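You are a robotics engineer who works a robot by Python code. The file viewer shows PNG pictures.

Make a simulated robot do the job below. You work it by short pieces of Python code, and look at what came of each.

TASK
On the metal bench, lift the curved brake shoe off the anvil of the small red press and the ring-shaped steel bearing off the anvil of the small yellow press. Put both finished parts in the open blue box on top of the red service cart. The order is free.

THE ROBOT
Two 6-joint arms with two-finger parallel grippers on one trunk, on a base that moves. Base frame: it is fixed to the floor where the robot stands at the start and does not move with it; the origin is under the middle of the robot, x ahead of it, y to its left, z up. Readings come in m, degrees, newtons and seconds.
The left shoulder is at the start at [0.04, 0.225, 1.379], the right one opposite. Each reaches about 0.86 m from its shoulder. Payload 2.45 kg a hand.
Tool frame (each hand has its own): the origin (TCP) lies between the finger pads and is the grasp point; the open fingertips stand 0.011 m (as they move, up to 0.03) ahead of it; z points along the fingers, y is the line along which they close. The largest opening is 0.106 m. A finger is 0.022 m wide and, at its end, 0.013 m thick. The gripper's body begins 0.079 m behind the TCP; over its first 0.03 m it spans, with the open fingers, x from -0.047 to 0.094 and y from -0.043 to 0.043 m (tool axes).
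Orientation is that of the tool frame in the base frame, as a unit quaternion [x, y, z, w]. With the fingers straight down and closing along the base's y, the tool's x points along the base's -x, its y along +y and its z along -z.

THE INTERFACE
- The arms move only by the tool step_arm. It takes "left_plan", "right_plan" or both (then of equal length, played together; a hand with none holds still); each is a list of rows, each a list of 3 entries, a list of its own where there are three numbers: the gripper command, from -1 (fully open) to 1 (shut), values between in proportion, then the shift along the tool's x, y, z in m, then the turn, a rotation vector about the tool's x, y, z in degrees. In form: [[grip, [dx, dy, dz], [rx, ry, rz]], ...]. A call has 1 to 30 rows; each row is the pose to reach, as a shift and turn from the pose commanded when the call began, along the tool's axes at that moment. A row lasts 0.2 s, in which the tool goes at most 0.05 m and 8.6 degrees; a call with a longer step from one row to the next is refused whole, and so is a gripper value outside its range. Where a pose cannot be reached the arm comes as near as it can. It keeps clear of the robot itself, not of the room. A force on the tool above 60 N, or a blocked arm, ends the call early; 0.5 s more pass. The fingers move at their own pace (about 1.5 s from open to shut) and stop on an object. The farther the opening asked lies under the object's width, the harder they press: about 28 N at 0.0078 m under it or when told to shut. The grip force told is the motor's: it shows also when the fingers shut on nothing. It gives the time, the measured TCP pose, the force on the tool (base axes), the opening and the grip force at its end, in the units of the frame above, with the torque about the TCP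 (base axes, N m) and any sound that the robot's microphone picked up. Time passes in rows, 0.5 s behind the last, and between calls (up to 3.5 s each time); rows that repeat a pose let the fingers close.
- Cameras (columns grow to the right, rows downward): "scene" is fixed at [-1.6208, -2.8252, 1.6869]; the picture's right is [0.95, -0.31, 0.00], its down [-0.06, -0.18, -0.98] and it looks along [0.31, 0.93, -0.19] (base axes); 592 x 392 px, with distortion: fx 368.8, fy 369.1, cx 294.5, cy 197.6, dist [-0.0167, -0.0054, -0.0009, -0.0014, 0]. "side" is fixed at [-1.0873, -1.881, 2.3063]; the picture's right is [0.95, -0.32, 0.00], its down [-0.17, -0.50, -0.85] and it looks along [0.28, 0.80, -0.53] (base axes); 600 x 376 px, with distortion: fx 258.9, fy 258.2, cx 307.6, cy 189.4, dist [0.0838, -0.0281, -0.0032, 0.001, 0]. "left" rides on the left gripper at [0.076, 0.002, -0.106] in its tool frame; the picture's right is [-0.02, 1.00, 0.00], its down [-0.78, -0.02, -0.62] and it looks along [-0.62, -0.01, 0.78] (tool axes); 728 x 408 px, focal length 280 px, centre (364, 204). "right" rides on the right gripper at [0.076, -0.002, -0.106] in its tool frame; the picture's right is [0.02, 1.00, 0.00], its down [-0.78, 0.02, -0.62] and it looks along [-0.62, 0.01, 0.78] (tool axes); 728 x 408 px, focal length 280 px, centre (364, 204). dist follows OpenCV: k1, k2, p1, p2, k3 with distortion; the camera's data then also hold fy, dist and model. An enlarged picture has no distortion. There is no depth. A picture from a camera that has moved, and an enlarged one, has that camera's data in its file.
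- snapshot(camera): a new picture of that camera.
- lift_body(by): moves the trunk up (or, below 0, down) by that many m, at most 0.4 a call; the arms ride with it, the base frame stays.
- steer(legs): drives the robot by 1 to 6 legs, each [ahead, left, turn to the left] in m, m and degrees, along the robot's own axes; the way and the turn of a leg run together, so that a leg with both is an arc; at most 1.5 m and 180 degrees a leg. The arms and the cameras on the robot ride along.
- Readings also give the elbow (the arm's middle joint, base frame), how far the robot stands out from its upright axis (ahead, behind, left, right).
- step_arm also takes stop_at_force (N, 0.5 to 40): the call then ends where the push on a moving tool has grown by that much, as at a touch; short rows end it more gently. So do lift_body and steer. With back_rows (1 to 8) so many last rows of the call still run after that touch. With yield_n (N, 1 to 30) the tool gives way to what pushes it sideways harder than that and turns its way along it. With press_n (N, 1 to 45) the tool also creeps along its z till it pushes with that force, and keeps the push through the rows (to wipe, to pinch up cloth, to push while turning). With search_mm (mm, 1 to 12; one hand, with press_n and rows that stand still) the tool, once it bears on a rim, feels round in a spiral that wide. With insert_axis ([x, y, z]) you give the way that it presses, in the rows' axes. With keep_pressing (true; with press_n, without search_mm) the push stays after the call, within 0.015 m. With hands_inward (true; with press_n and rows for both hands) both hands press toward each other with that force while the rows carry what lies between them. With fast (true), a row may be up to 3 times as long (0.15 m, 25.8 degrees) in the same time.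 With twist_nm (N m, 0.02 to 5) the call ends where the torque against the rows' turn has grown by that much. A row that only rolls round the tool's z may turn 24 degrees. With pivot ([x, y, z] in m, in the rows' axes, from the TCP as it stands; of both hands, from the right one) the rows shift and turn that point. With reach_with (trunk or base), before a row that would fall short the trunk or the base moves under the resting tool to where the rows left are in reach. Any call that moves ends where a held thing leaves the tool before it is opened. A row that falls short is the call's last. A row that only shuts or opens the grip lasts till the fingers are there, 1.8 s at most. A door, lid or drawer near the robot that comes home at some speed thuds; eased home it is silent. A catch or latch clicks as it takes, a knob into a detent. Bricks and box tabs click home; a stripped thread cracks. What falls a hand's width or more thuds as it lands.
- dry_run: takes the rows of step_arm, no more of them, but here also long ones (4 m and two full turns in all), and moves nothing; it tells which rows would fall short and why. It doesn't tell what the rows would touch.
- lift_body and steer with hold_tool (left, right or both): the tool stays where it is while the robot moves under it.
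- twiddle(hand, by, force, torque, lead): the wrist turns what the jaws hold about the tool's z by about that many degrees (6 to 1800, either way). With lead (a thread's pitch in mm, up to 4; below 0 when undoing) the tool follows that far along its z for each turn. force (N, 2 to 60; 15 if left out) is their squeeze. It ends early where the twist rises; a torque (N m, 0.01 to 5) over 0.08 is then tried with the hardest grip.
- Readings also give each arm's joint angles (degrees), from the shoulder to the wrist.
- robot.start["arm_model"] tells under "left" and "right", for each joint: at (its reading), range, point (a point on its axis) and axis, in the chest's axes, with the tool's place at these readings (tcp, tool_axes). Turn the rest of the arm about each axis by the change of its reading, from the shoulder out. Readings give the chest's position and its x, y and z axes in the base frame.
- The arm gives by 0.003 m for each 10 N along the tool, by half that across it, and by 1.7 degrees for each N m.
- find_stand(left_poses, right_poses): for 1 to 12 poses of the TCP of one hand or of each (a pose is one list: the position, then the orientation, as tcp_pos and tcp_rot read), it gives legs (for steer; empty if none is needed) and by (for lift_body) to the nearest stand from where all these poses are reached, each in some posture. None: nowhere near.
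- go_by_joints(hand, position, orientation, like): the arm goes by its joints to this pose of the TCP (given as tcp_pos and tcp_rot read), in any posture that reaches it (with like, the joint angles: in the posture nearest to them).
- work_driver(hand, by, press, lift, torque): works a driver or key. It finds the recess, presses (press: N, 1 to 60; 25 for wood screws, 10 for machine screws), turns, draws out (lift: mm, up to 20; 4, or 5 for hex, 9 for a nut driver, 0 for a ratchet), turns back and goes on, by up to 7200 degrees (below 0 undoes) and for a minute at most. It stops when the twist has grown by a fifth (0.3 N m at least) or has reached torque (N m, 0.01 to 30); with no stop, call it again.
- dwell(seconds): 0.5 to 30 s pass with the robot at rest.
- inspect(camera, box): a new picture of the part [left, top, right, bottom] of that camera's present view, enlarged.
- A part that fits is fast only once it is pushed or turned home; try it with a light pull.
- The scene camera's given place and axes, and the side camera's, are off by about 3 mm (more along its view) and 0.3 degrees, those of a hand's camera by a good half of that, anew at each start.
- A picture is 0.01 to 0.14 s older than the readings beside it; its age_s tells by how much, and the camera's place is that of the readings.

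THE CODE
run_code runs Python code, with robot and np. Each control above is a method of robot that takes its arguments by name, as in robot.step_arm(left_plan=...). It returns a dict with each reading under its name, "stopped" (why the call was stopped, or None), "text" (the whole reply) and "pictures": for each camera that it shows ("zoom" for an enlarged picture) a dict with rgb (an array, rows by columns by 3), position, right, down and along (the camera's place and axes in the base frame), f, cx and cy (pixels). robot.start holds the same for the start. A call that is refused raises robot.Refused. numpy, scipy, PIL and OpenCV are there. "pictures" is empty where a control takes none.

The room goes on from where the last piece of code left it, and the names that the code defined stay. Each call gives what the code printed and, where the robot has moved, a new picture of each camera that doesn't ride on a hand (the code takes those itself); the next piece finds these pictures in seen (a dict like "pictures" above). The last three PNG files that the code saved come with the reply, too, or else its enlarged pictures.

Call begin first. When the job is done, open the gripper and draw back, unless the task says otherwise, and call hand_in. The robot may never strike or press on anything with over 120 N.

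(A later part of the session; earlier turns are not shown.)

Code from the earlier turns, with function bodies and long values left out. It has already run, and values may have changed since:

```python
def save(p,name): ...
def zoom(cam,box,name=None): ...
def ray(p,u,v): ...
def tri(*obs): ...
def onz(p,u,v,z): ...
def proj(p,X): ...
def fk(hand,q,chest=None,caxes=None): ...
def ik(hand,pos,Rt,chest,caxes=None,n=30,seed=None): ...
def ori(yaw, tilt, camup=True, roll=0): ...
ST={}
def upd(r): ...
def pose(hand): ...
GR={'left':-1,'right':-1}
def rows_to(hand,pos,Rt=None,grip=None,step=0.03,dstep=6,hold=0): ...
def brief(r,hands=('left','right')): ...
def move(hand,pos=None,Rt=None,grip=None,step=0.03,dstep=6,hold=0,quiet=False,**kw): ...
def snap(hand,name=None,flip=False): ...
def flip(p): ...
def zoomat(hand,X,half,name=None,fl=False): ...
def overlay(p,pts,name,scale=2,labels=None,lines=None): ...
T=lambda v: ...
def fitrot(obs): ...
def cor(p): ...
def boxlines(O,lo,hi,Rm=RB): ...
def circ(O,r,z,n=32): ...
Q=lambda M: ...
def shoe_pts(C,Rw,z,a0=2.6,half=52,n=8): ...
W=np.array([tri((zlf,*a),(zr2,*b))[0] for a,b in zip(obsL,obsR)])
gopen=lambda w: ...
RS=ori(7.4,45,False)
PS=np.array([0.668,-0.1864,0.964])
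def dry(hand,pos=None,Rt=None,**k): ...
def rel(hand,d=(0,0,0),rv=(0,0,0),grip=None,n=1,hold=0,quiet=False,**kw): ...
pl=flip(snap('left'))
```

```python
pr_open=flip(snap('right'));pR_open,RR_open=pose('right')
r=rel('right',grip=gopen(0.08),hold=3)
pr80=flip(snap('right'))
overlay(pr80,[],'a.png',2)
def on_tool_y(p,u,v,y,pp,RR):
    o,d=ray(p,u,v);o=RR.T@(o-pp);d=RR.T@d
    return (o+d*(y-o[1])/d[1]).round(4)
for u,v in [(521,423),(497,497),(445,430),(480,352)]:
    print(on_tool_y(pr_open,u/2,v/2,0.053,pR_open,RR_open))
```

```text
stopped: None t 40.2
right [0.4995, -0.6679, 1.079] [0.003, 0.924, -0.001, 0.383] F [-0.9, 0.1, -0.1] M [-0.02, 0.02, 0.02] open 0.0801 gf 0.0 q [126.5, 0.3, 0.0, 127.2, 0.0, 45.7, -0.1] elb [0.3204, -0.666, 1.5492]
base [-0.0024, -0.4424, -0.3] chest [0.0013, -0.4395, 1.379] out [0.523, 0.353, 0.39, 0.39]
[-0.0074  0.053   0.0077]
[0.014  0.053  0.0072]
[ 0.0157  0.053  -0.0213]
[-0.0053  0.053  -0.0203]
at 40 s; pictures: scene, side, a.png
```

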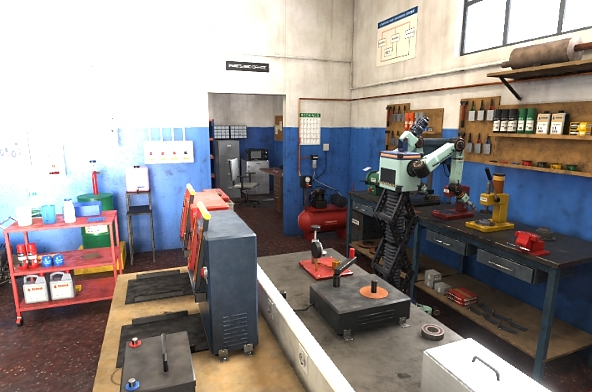

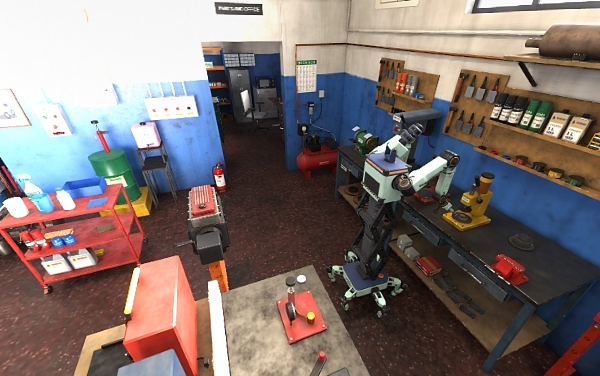

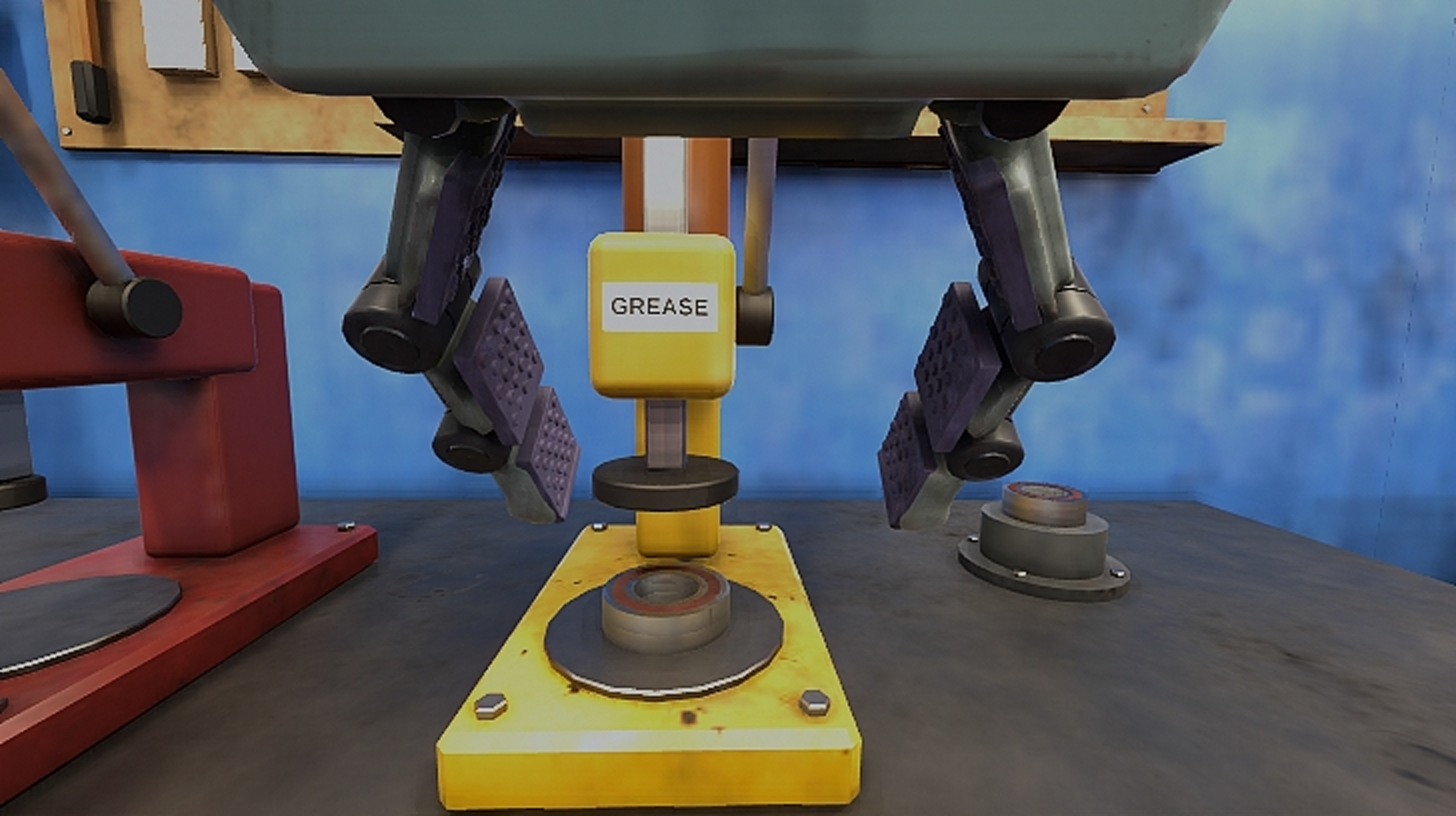

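```python
pR,RR=pose('right')
for u,v in [(580,448),(564,520),(522,452),(549,386)]:
    print('L',on_tool_y(pr80,u/2,v/2,0.040,pR,RR))
for u,v in [(878,453),(892,526),(934,458),(908,392)]:
    print('R',on_tool_y(pr80,u/2,v/2,-0.040,pR,RR))
print('knuckle',on_tool_y(pr80,343/2,325/2,0.066,pR,RR),on_tool_y(pr80,1114/2,335/2,-0.066,pR,RR))
zg2=cor(zoomat('scene',pR-0.08*RR[:,2],26))
T=lambda v:pR+RR@np.array(v)
overlay(zg2,[T([0,0,0]),T([0.076,0,-0.106])],'a.png',2,lines=boxlines(pR,[-0.032,-0.043,-0.125],[0.032,0.043,-0.079],RR)+boxlines(pR,[-0.011,-0.053,-0.008],[0.011,-0.04,0.022],RR)+boxlines(pR,[-0.055,-0.02,-0.15],[-0.03,0.02,-0.11],RR))
for th in (30,35,40,45):
    t=np.radians(th)
    f=lambda x,z:(round(z*np.cos(t)-x*np.sin(t),3),round(-z*np.sin(t)-x*np.cos(t),3))
    print(th,'tip low',f(0.011,0.022),'tip hi',f(-0.011,0.022),'body',f(-0.032,-0.079),f(-0.047,-0.079),f(-0.055,-0.11),'cam',f(0.094,-0.09),f(0.1,-0.11))
```

```text
L [-0.0068  0.04    0.0174]
L [0.0142 0.04   0.0174]
L [ 0.0166  0.04   -0.0158]
L [-0.0031  0.04   -0.0123]
R [-0.0097 -0.04    0.0216]
R [ 0.0124 -0.04    0.0206]
R [ 0.0147 -0.04   -0.0134]
R [-0.0064 -0.04   -0.0083]
knuckle [ 0.0072  0.066  -0.0398] [ 0.0046 -0.066  -0.0376]
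30 tip low (np.float64(0.014), np.float64(-0.021)) tip hi (np.float64(0.025), np.float64(-0.001)) body (np.float64(-0.052), np.float64(0.067)) (np.float64(-0.045), np.float64(0.08)) (np.float64(-0.068), np.float64(0.103)) cam (np.float64(-0.125), np.float64(-0.036)) (np.float64(-0.145), np.float64(-0.032))
35 tip low (np.float64(0.012), np.float64(-0.022)) tip hi (np.float64(0.024), np.float64(-0.004)) body (np.float64(-0.046), np.float64(0.072)) (np.float64(-0.038), np.float64(0.084)) (np.float64(-0.059), np.float64(0.108)) cam (np.float64(-0.128), np.float64(-0.025)) (np.float64(-0.147), np.float64(-0.019))
40 tip low (np.float64(0.01), np.float64(-0.023)) tip hi (np.float64(0.024), np.float64(-0.006)) body (np.float64(-0.04), np.float64(0.075)) (np.float64(-0.03), np.float64(0.087)) (np.float64(-0.049), np.float64(0.113)) cam (np.float64(-0.129), np.float64(-0.014)) (np.float64(-0.149), np.float64(-0.006))
45 tip low (np.float64(0.008), np.float64(-0.023)) tip hi (np.float64(0.023), np.float64(-0.008)) body (np.float64(-0.033), np.float64(0.078)) (np.float64(-0.023), np.float64(0.089)) (np.float64(-0.039), np.float64(0.117)) cam (np.float64(-0.13), np.float64(-0.003)) (np.float64(-0.148), np.float64(0.007))
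at 40 s; pictures: a.png
```

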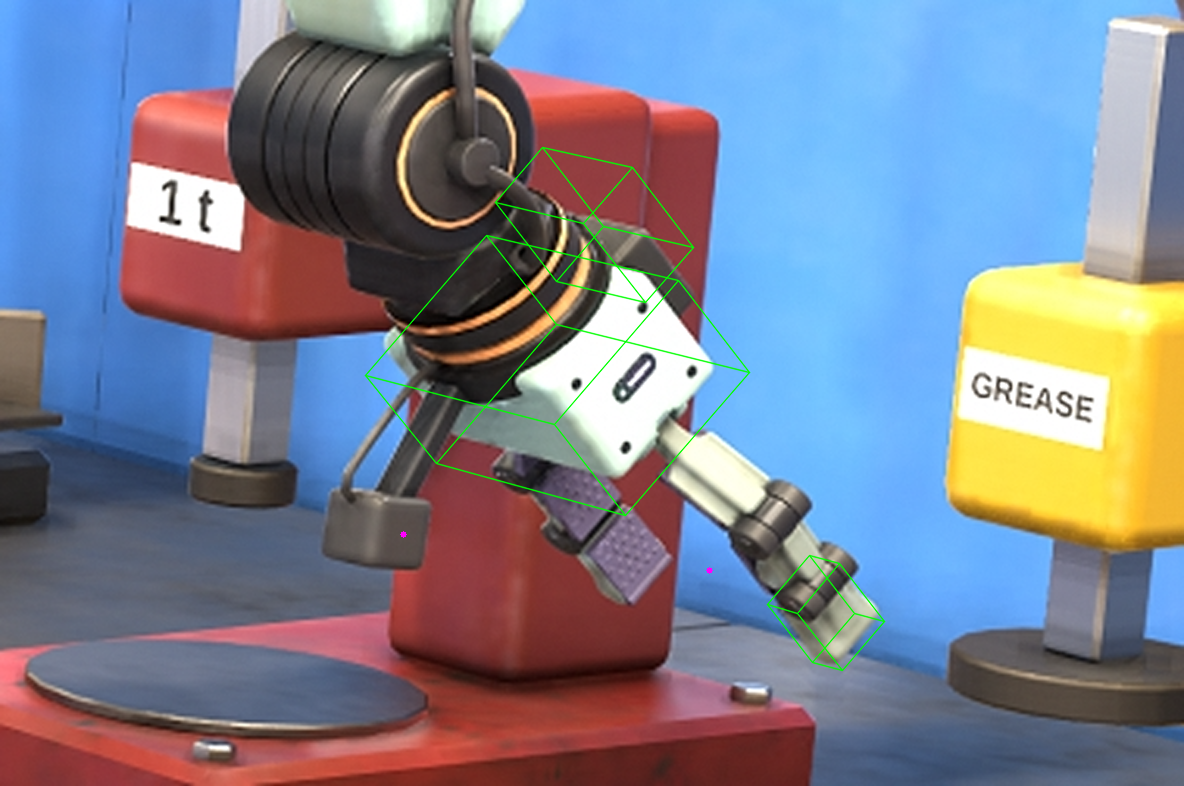

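```python
RBg=ori(3,35,False);BC=np.array([0.712,-0.6285,0])
hd=np.array([np.cos(np.radians(3)),np.sin(np.radians(3)),0])
PB=BC-0.009*hd+[0,0,0.948]
P1=PB-0.075*hd+[0,0,0.03]
assert dry('right',P1,RBg) and dry('right',PB,RBg)
r=move('right',P1,RBg,grip=-1,step=0.015,hold=2)
pr=flip(snap('right'));prA=pr
overlay(pr,[PB],'a.png',2,lines=[circ(BC,0.04,0.946),circ(BC,0.04,0.924),circ(BC,0.02,0.946),circ(BC,0.075,0.924),circ(BC,0.045,1.011),circ(BC,0.045,1.023)])
zz=cor(zoomat('scene',[0.66,-0.63,1.0],30,'b.png'))
```

```text
dry: every row is in reach
dry: every row is in reach
stopped: None t 43.4
right [0.6267, -0.6326, 0.9792] [-0.024, 0.888, 0.013, 0.46] F [0.7, -1.1, 0.6] M [0.03, 0.0, 0.02] open 0.1062 gf 0.1 q [100.5, -3.9, 0.0, 90.4, -0.1, 44.7, 1.0] elb [0.3653, -0.6441, 1.4095]
base [-0.0024, -0.4424, -0.3] chest [0.0005, -0.4395, 1.379] out [0.645, 0.353, 0.39, 0.39]
at 43 s; pictures: scene, side, a.png, b.png
```

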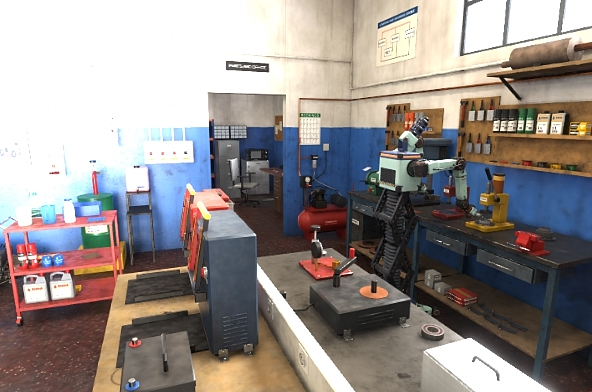

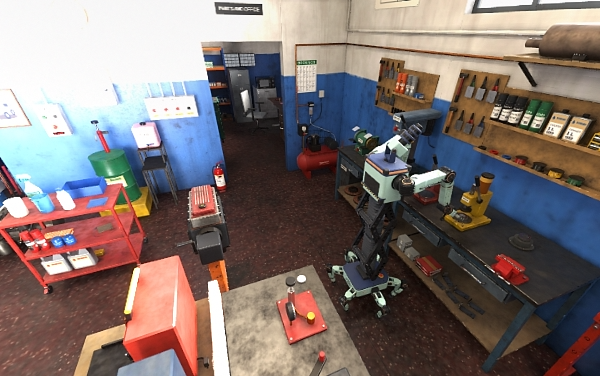

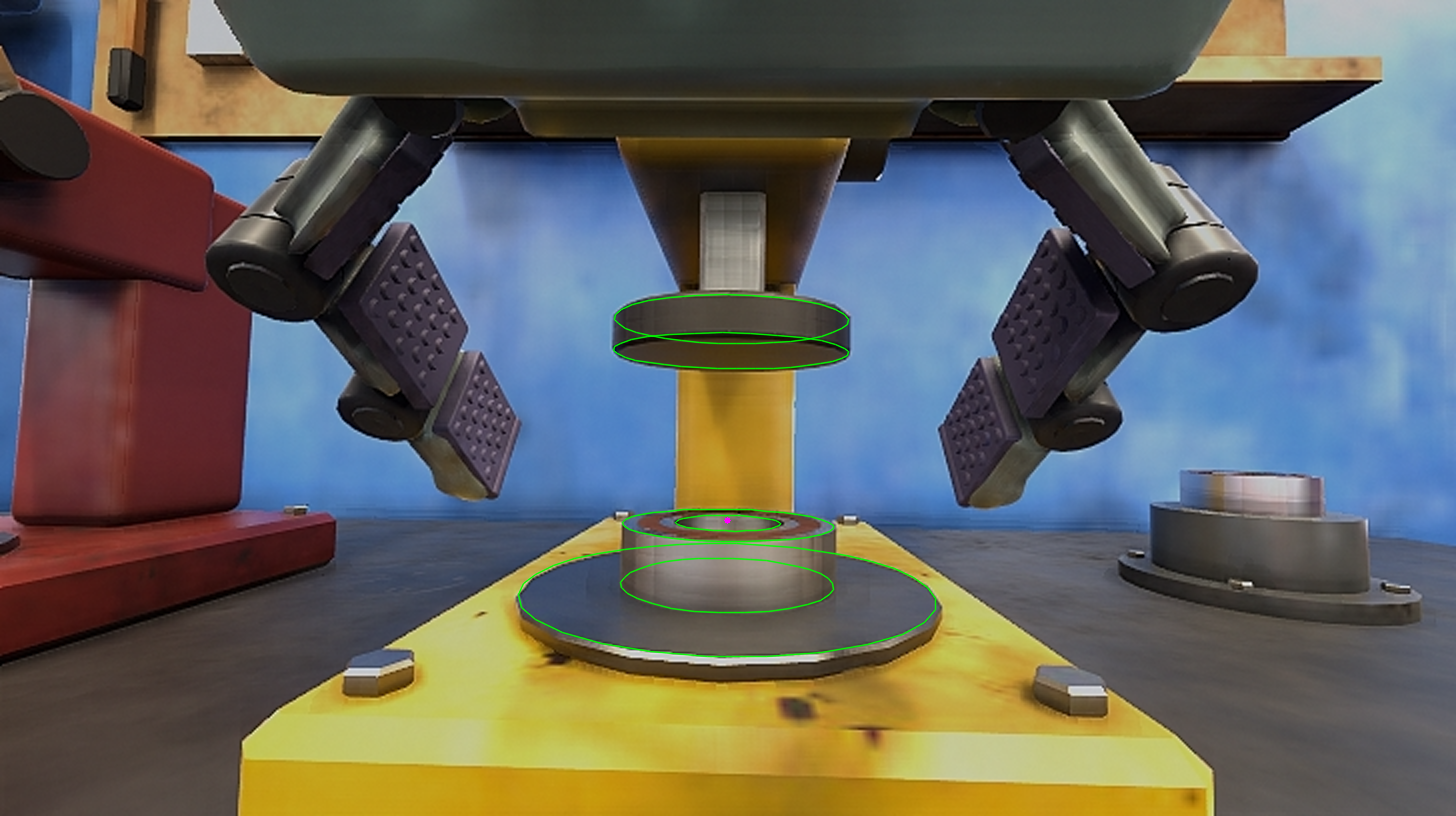

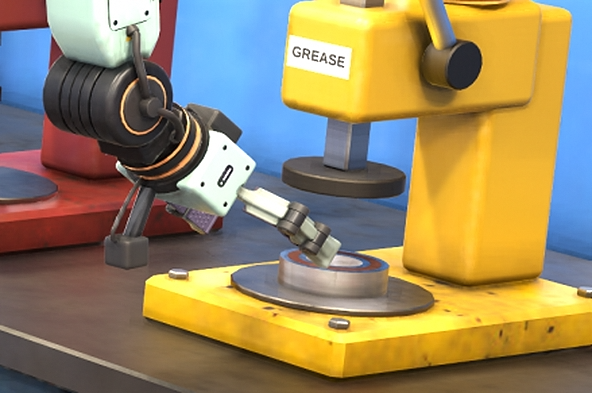

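```python
r=move('right',PB-0.012*hd+[0,0,0.003],RBg,step=0.005,hold=2,stop_at_force=5)
pr=flip(snap('right'))
overlay(pr,[PB],'a.png',2,lines=[circ(BC,0.04,0.946),circ(BC,0.04,0.924),circ(BC,0.02,0.946),circ(BC,0.075,0.924),circ(BC,0.045,1.011),circ(BC,0.045,1.023)])
zz=cor(zoomat('scene',[0.66,-0.63,0.99],26));overlay(zz,[],'b.png',2)
zz=cor(zoomat('side',[0.66,-0.63,0.99],24,'c.png'))
```

```text
stopped: None t 46.9
right [0.6914, -0.6278, 0.9513] [-0.025, 0.886, 0.012, 0.464] F [-0.2, 0.7, 0.7] M [-0.01, -0.01, -0.01] open 0.1062 gf 0.1 q [90.9, -3.5, 0.0, 68.4, 0.3, 32.6, -0.2] elb [0.3645, -0.646, 1.353]
base [-0.0024, -0.4424, -0.3] chest [0.0013, -0.4395, 1.379] out [0.71, 0.353, 0.39, 0.39]
at 47 s; pictures: scene, side, a.png, b.png, c.png
```

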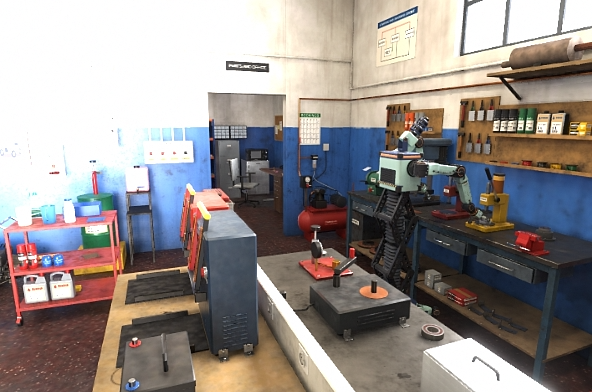

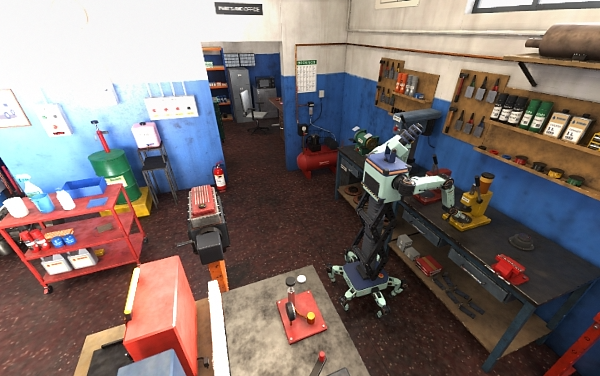

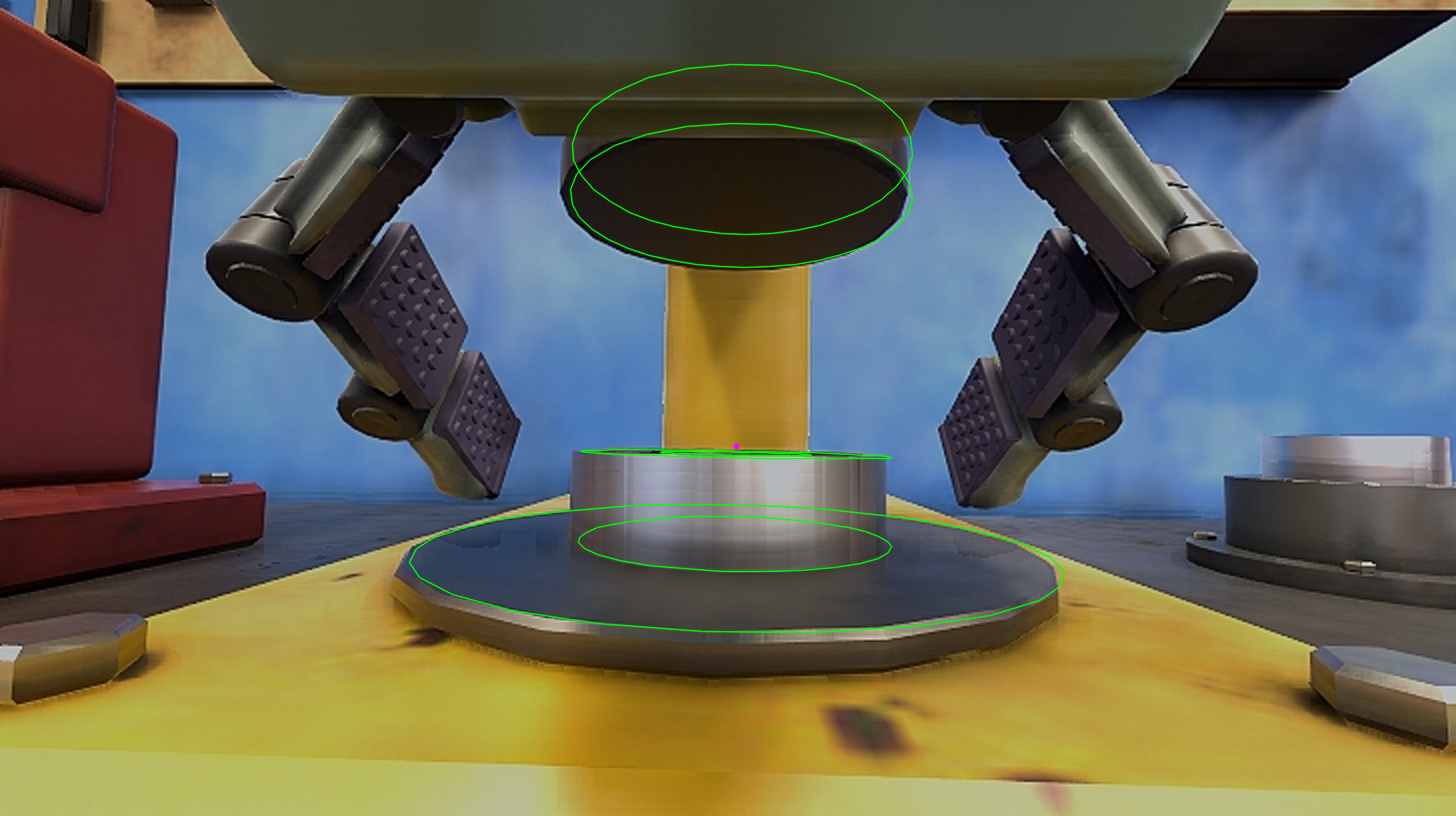

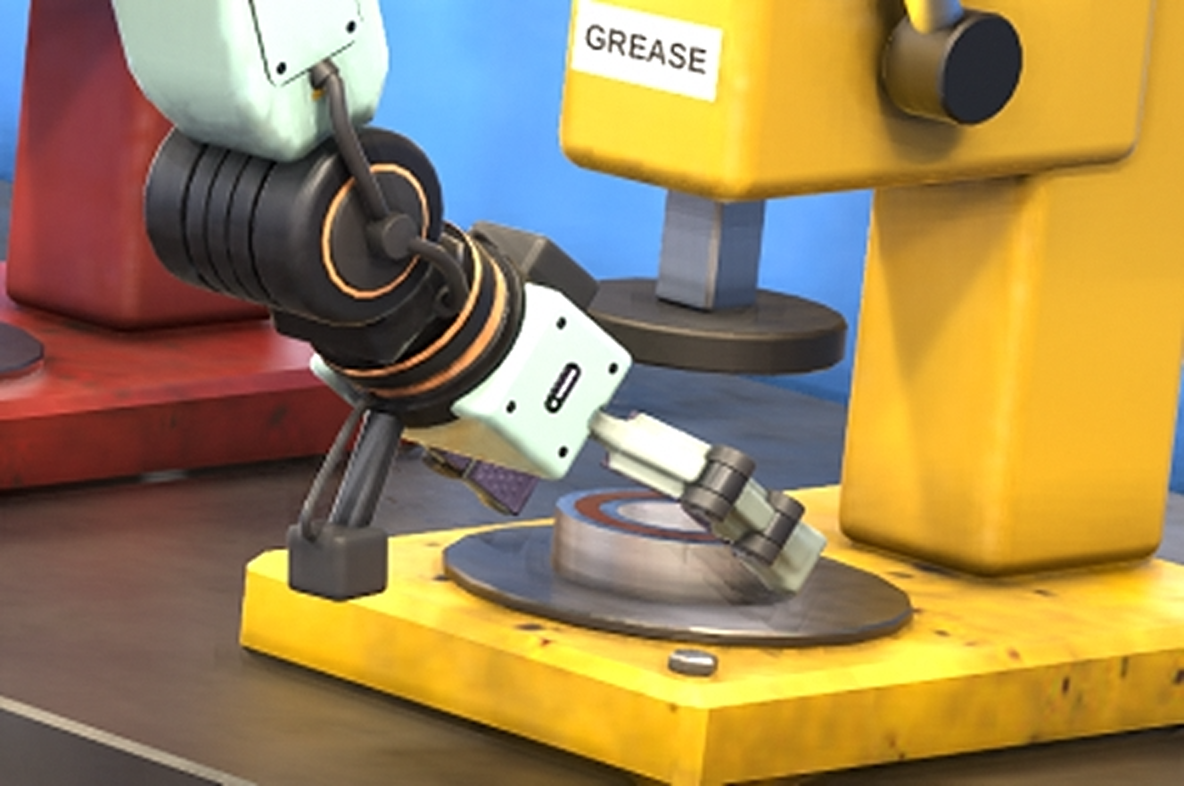

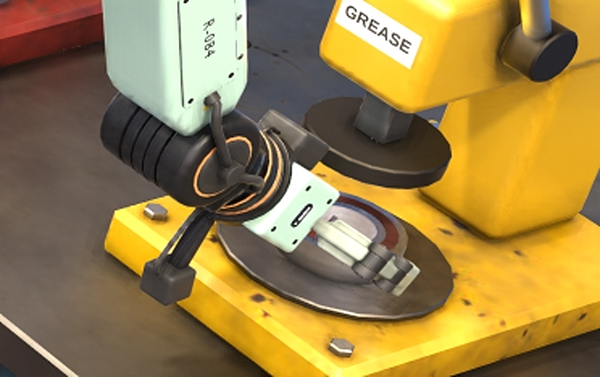

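```python
r=rel('right',0.011*hd+[0,0,-0.0025],n=4,hold=2,stop_at_force=4)
assert r['stopped'] is None
r=rel('right',grip=gopen(0.084),hold=2)
r=rel('right',grip=gopen(0.066),hold=4)
pr=flip(snap('right'));overlay(pr,[],'a.png',2)
zz=cor(zoomat('scene',[0.67,-0.63,0.98],22));overlay(zz,[],'b.png',2)
```

```text
stopped: None t 48.3
right [0.7022, -0.6289, 0.9475] [-0.025, 0.886, 0.011, 0.463] F [0.4, -0.8, -0.9] M [0.01, -0.03, 0.01] open 0.1062 gf 0.1 q [89.3, -3.3, 0.0, 64.2, 0.2, 30.0, -0.3] elb [0.3622, -0.6486, 1.3437]
base [-0.0024, -0.4424, -0.3] chest [0.0014, -0.4394, 1.379] out [0.722, 0.353, 0.39, 0.39]
stopped: None t 49.5
right [0.7024, -0.6288, 0.9473] [-0.025, 0.886, 0.011, 0.463] F [-0.1, -0.3, 0.7] M [0.01, -0.02, -0.03] open 0.0839 gf 0.1 q [89.2, -3.4, 0.0, 64.0, 0.2, 29.9, -0.3] elb [0.3622, -0.6486, 1.3437]
base [-0.0024, -0.4424, -0.3] chest [0.0012, -0.4394, 1.379] out [0.73, 0.353, 0.39, 0.39]
stopped: None t 51.1
right [0.7017, -0.6284, 0.9477] [-0.025, 0.886, 0.011, 0.463] F [-1.8, -0.1, -0.7] M [0.04, 0.13, 0.01] open 0.0796 gf 28.0 q [89.4, -3.4, 0.0, 64.4, 0.3, 30.1, -0.4] elb [0.3667, -0.6456, 1.3457]
base [-0.0024, -0.4424, -0.3] chest [0.0013, -0.4394, 1.379] out [0.73, 0.353, 0.39, 0.39]
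at 51 s; pictures: scene, side, a.png, b.png
```

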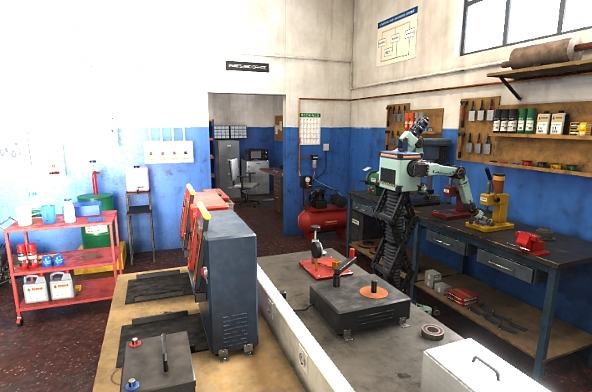

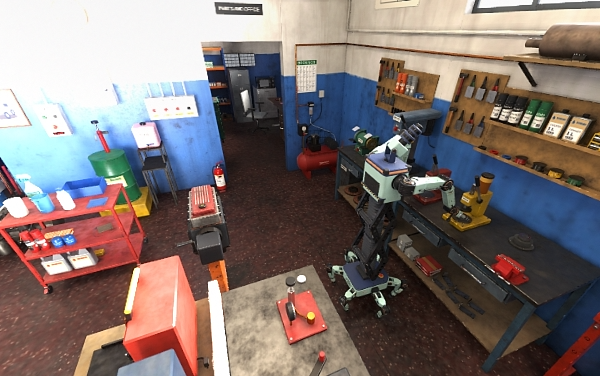

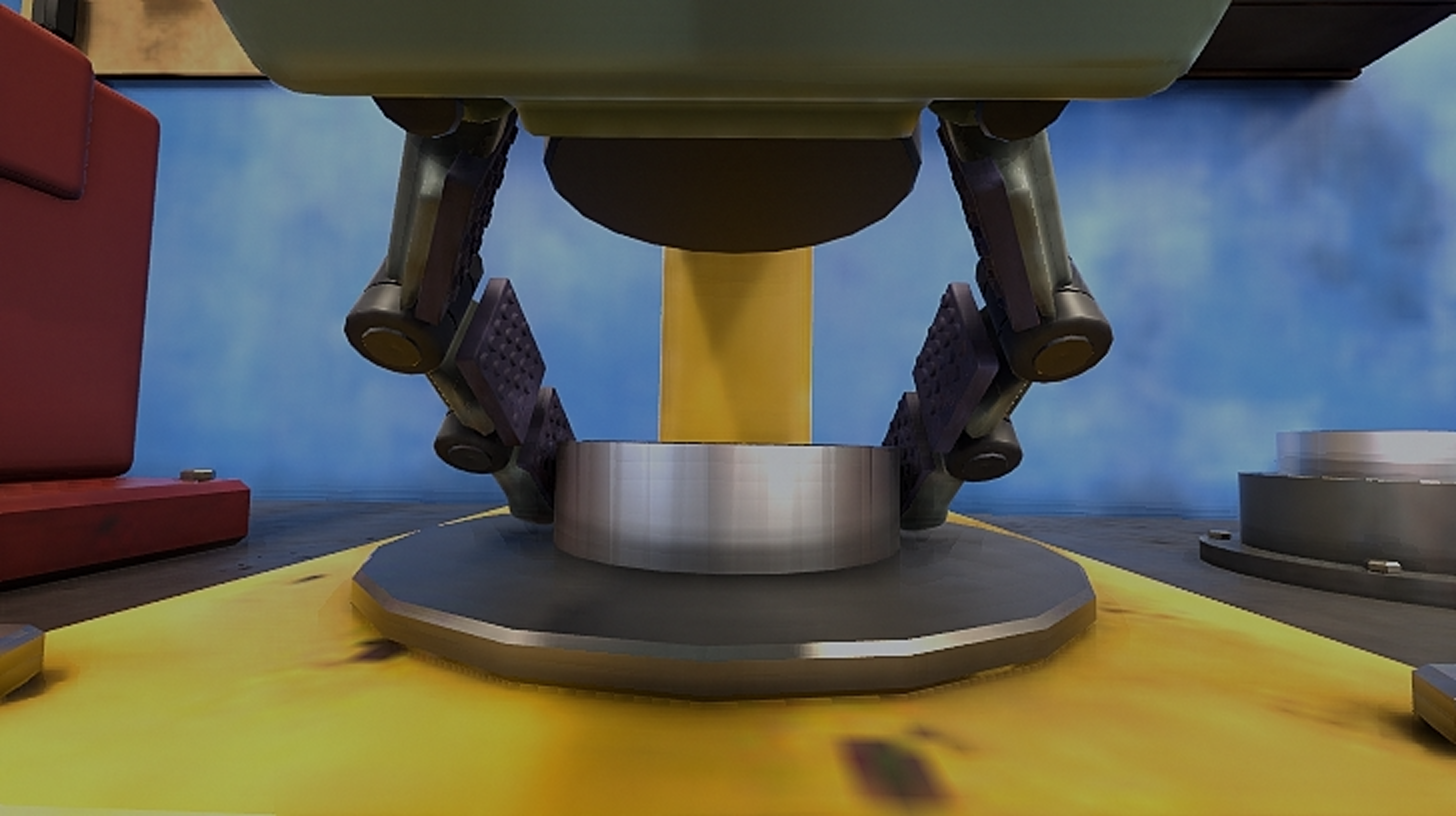

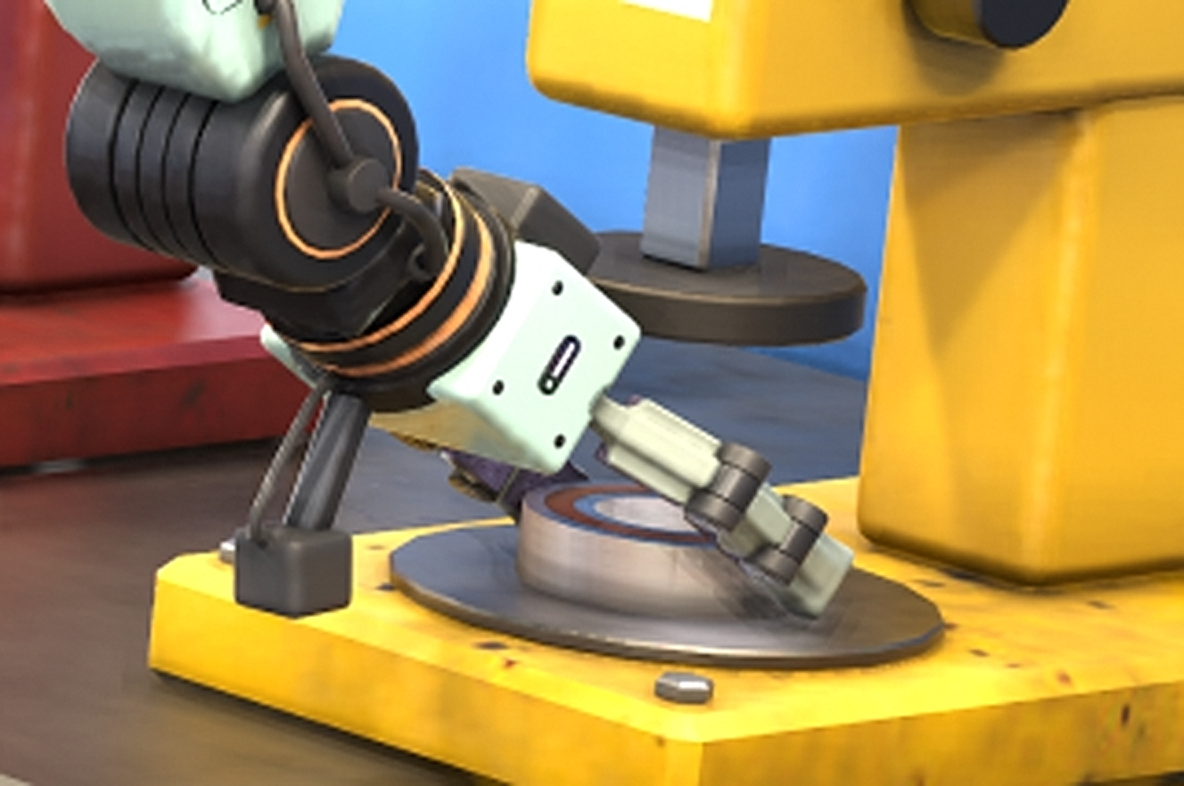

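```python
pRg,RRg=pose('right')
r=rel('right',-0.004*hd+[0,0,0.012],n=4,hold=4)
pr=flip(snap('right'));save(pr,'a.png')
zz=cor(zoomat('scene',[0.67,-0.63,0.98],22,'b.png'))
```

```text
stopped: None t 52.8
right [0.6991, -0.6287, 0.9615] [-0.024, 0.886, 0.012, 0.462] F [-0.7, 1.0, -2.5] M [-0.05, 0.08, 0.04] open 0.0796 gf 28.2 q [92.0, -3.4, 0.0, 67.8, 0.1, 30.9, -0.1] elb [0.3675, -0.6465, 1.3601]
base [-0.0024, -0.4424, -0.3] chest [0.002, -0.4397, 1.3793] out [0.727, 0.353, 0.39, 0.39]
at 53 s; pictures: scene, side, a.png, b.png
```

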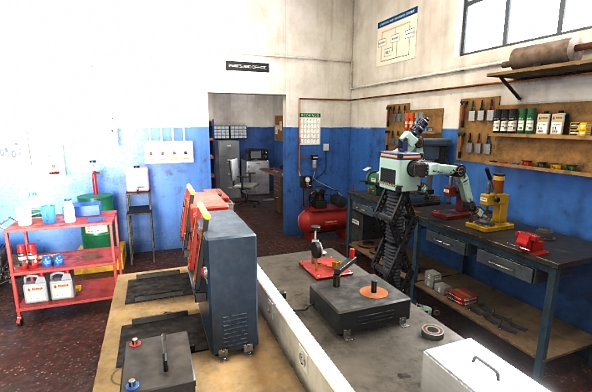

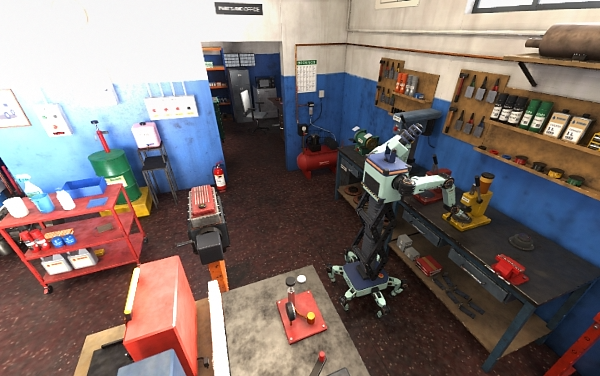

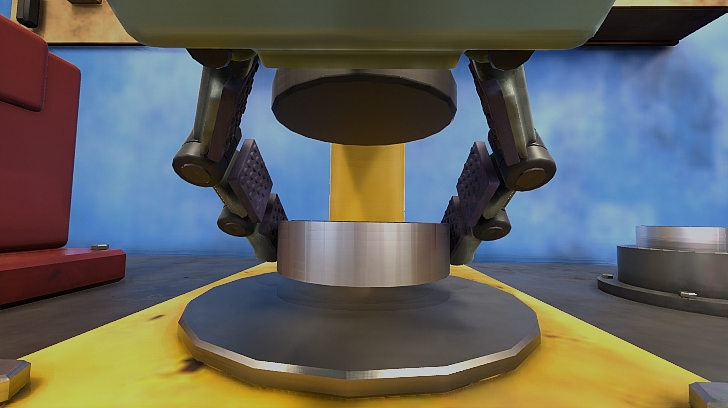

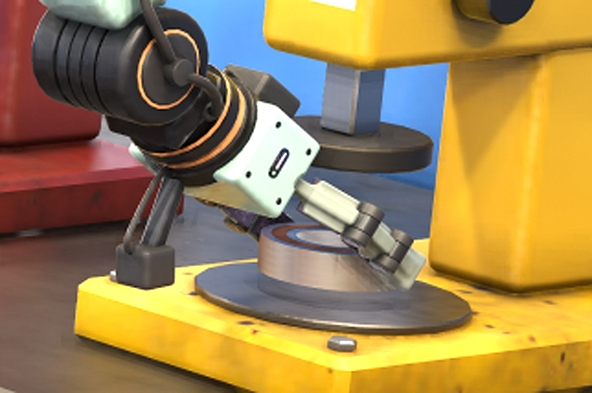

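```python
r=rel('right',-0.13*hd+[0,0,0.006],n=12,hold=1)
print(ST['chest position'],ST['chest axes'])
Rp=ori(-0.3,35,False)
Pp=np.array([0.542,-0.667,0.962])
assert dry('right',Pp,Rp)
r=move('right',Pp,Rp,step=0.01,dstep=1,hold=3)
pr=flip(snap('right'));save(pr,'a.png')
zz=cor(zoomat('scene',[0.55,-0.66,0.95],30));zz2=cor(zoomat('side',[0.55,-0.66,0.93],28))
edge=[np.array([0.481+0.047*(-0.4956-y),y,0.887]) for y in(-0.4,-0.9)]
land=circ([0.552,-0.667],0.04,0.887)
overlay(zz,[],'b.png',2,lines=[edge,land]);overlay(zz2,[],'c.png',2,lines=[edge,land])
```

```text
stopped: None t 55.8
right [0.5705, -0.636, 0.9662] [-0.024, 0.887, 0.011, 0.462] F [1.1, 0.2, -4.0] M [0.01, 0.02, 0.02] open 0.0796 gf 27.8 q [100.0, -4.1, 0.0, 100.7, 0.3, 55.8, 0.7] elb [0.3658, -0.6402, 1.4044]
base [-0.0024, -0.4424, -0.3] chest [0.002, -0.44, 1.3793] out [0.597, 0.353, 0.39, 0.39]
[0.002, -0.44, 1.3793] [[1.0, -0.0049, -0.0006], [0.0049, 1.0, 0.0001], [0.0006, -0.0001, 1.0]]
dry: every row is in reach
stopped: None t 57.6
right [0.5406, -0.6673, 0.9621] [0.003, 0.887, 0.001, 0.462] F [-0.3, -0.2, -2.9] M [0.0, 0.02, -0.02] open 0.0796 gf 28.0 q [99.4, 0.0, 0.0, 105.5, -0.1, 61.1, 0.3] elb [0.369, -0.6668, 1.4021]
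base [-0.0024, -0.4424, -0.3] chest [0.0021, -0.4397, 1.3793] out [0.565, 0.353, 0.39, 0.39]
at 58 s; pictures: scene, side, a.png, b.png, c.png
```

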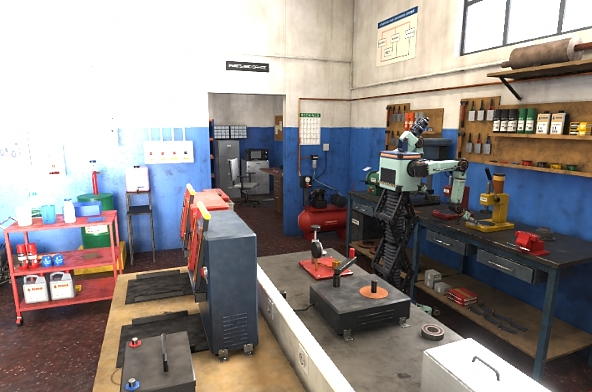

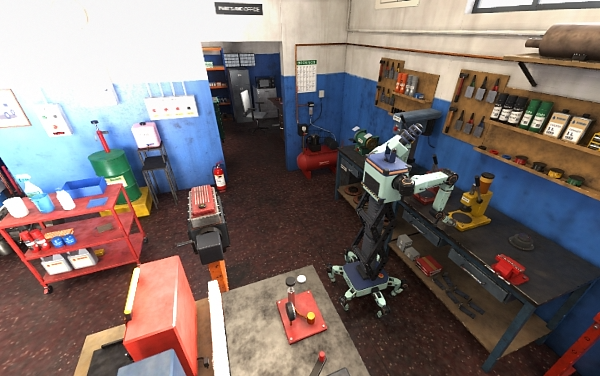

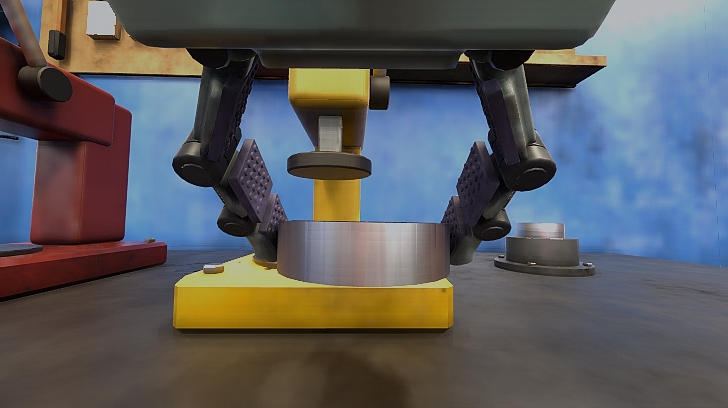

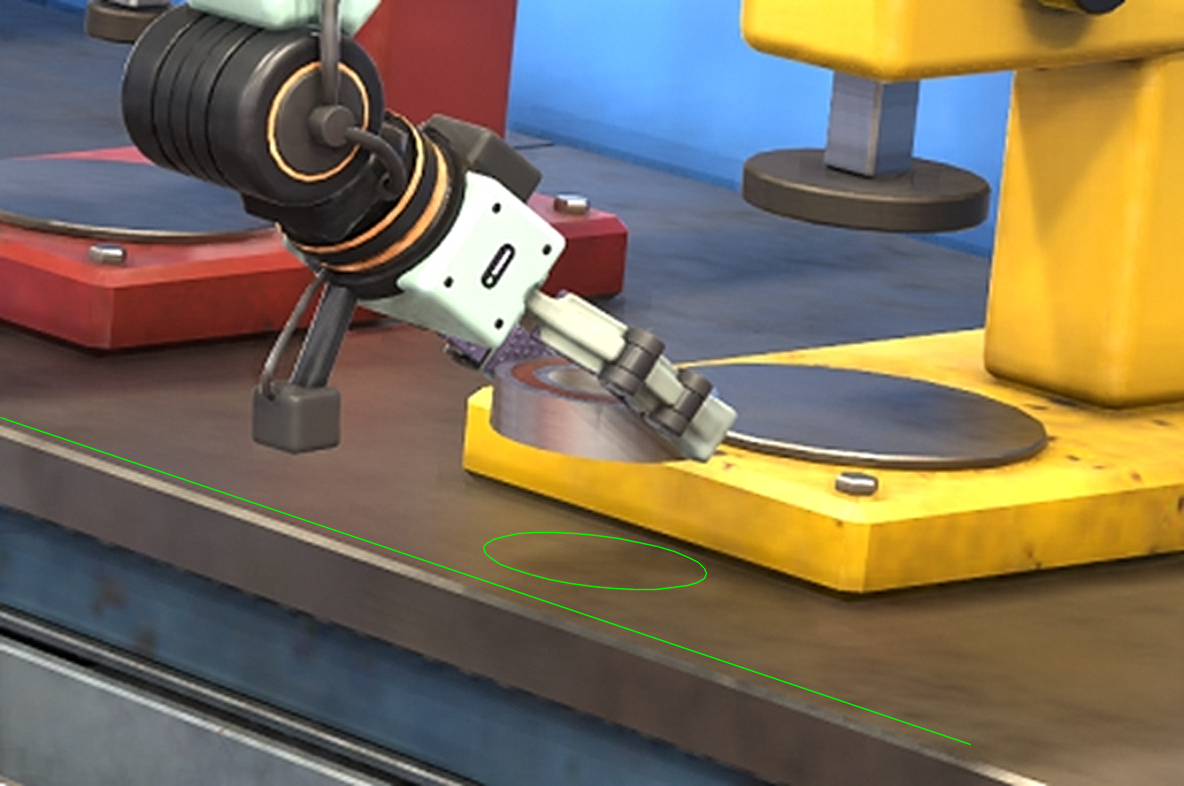

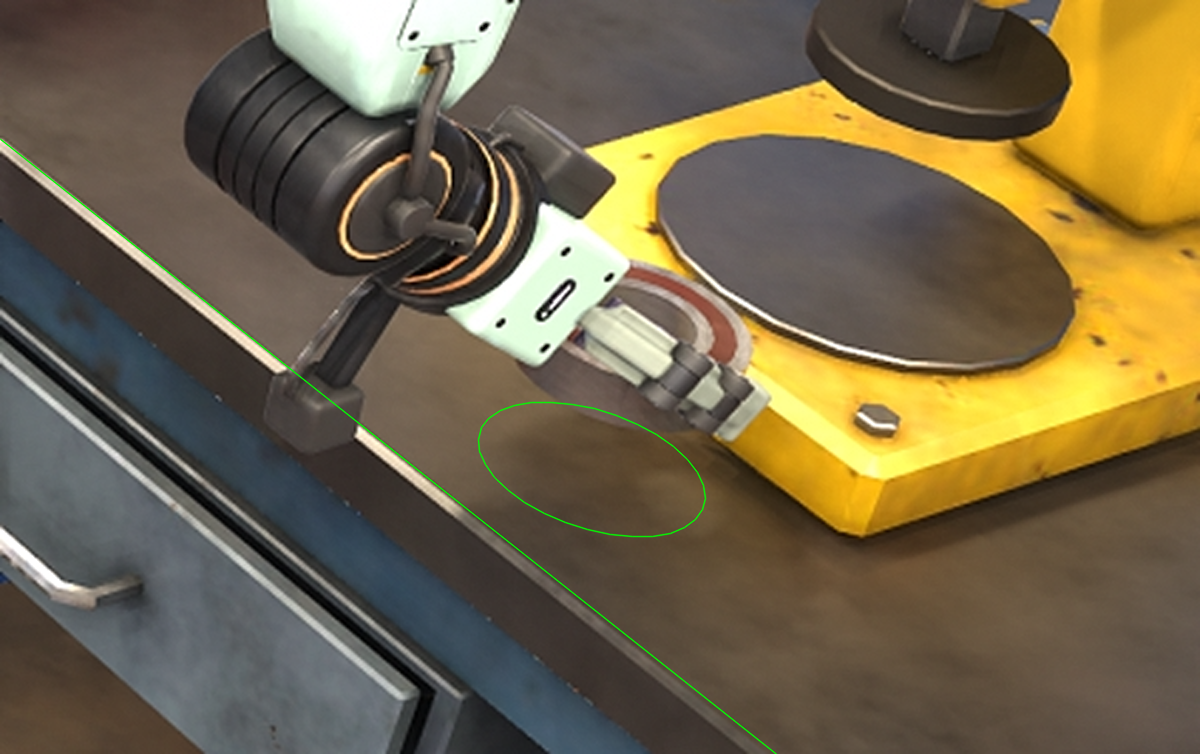

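```python
r=rel('right',[0.002,0,-0.04],n=5,hold=1,stop_at_force=5)
r=rel('right',[0,0,-0.022],n=22,stop_at_force=3)
print(r['text'][:200])
r=upd(robot.dwell(seconds=0.6));brief(r,('right',))
pr=flip(snap('right'));save(pr,'a.png')
zz=cor(zoomat('scene',[0.55,-0.66,0.93],24,'b.png'))
```

```text
stopped: None t 59.8
right [0.5427, -0.6664, 0.9217] [0.004, 0.887, 0.0, 0.462] F [-0.3, 0.0, -3.1] M [-0.02, 0.02, 0.0] open 0.0796 gf 28.0 q [92.4, 0.0, 0.0, 98.3, -0.1, 60.9, 0.3] elb [0.3648, -0.6669, 1.3607]
base [-0.0024, -0.4424, -0.3] chest [0.0021, -0.44, 1.3793] out [0.567, 0.353, 0.39, 0.39]
stopped: stopped in row 22 (right hand): the force on the tool changed by as much as was asked; the commanded pose now lies on the row's line, as far along as the tool got t 64.7
right [0.5437, -0.6671, 0.904] [0.003, 0.887, -0.001, 0.461] F [-0.9, -0.8, -2.7] M [0.0, 0.03, -0.01] open 0.0796 gf 28.2 q [89.1, -0.1, 0.0, 94.6, 0.1, 60.6, 0.2] elb [0.366, -0.6644, 1.3467]
base [-0.0024, -0.4424, -0.3] chest [0.0022, -0.4398, 1.3793] out [0.567, 0.353, 0.39, 0.39]
time_s: 64.7
left_tcp_pos: [0.4899, -0.1885, 1.0745]
left_tcp_rot: [-0.062, 0.921, 0.028, 0.382]
left_contact_force: [-0.2, 0.1, -4.1]
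left_moment: [0.09, 0.08, 0.0]
left_opening: 0.0099
left_grip_for
stopped: None t 65.3
right [0.5439, -0.6671, 0.904] [0.003, 0.887, 0.0, 0.461] F [0.2, 0.0, -3.2] M [-0.01, 0.04, 0.02] open 0.0796 gf 28.0 q [89.1, -0.1, 0.0, 94.6, 0.0, 60.5, 0.2] elb [0.3655, -0.6679, 1.3445]
base [-0.0024, -0.4424, -0.3] chest [0.0021, -0.4398, 1.3793] out [0.568, 0.353, 0.39, 0.39]
at 65 s; pictures: scene, side, a.png, b.png
```

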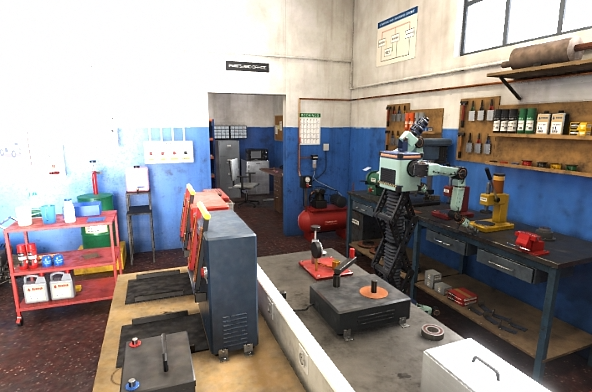

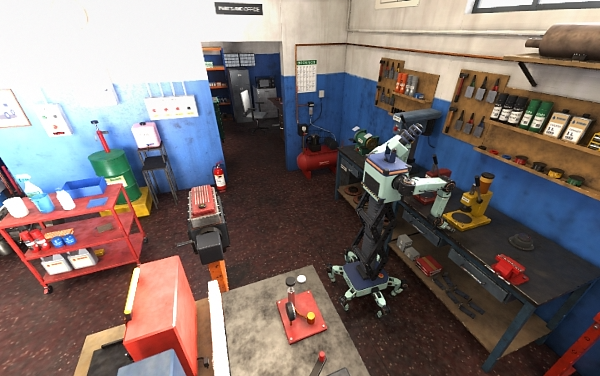

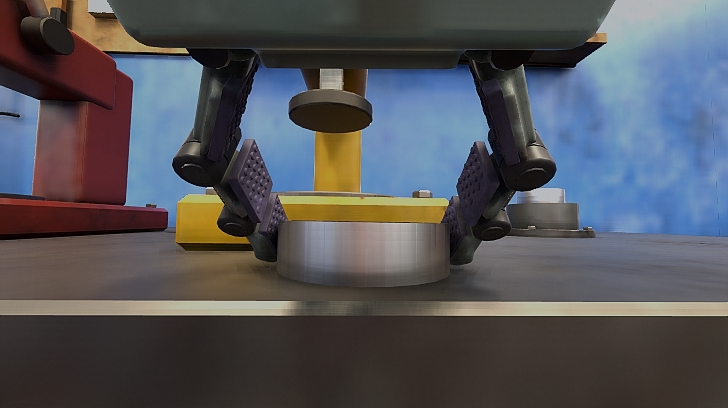

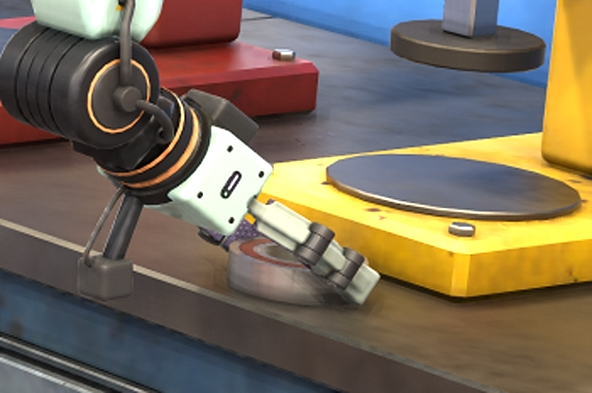

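```python
r=rel('right',[0,0,-0.001],n=1,hold=3)
pSet,RSet=pose('right')
r=rel('right',grip=-1,hold=3)
r=rel('right',[-0.005,0,0.07],n=6,hold=1)
Rtop=ori(-0.3,90,False)
Pt=np.array([0.553,-0.667,0.97])
dry('right',Pt,Rtop)
zz=cor(zoomat('scene',[0.55,-0.66,0.93],24,'b.png'))
pr=flip(snap('right'));save(pr,'a.png')
```

```text
stopped: None t 66.1
right [0.5438, -0.667, 0.9039] [0.002, 0.887, -0.001, 0.463] F [1.3, -0.1, -1.5] M [-0.13, -0.03, 0.0] open 0.0796 gf 28.1 q [89.0, -0.2, 0.0, 94.5, 0.2, 60.6, 0.0] elb [0.3647, -0.6617, 1.3454]
base [-0.0024, -0.4424, -0.3] chest [0.0019, -0.4399, 1.3794] out [0.568, 0.353, 0.39, 0.39]
stopped: None t 67.5
right [0.5434, -0.6652, 0.9022] [0.002, 0.887, -0.001, 0.463] F [0.1, -0.4, 0.1] M [0.01, 0.01, -0.01] open 0.1061 gf 0.0 q [88.8, -0.2, 0.0, 94.2, 0.2, 60.5, 0.0] elb [0.3662, -0.6639, 1.341]
base [-0.0024, -0.4424, -0.3] chest [0.0018, -0.4397, 1.3793] out [0.558, 0.353, 0.39, 0.39]
stopped: None t 69.4
right [0.5402, -0.6656, 0.9714] [0.002, 0.887, -0.001, 0.463] F [0.5, -0.6, -0.6] M [-0.01, 0.0, 0.0] open 0.1061 gf 0.1 q [101.1, -0.1, 0.0, 107.4, 0.1, 61.4, 0.0] elb [0.3641, -0.6673, 1.4113]
base [-0.0024, -0.4424, -0.3] chest [0.0018, -0.4397, 1.3793] out [0.553, 0.353, 0.39, 0.39]
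dry: every row is in reach
at 69 s; pictures: scene, side, b.png, a.png
```

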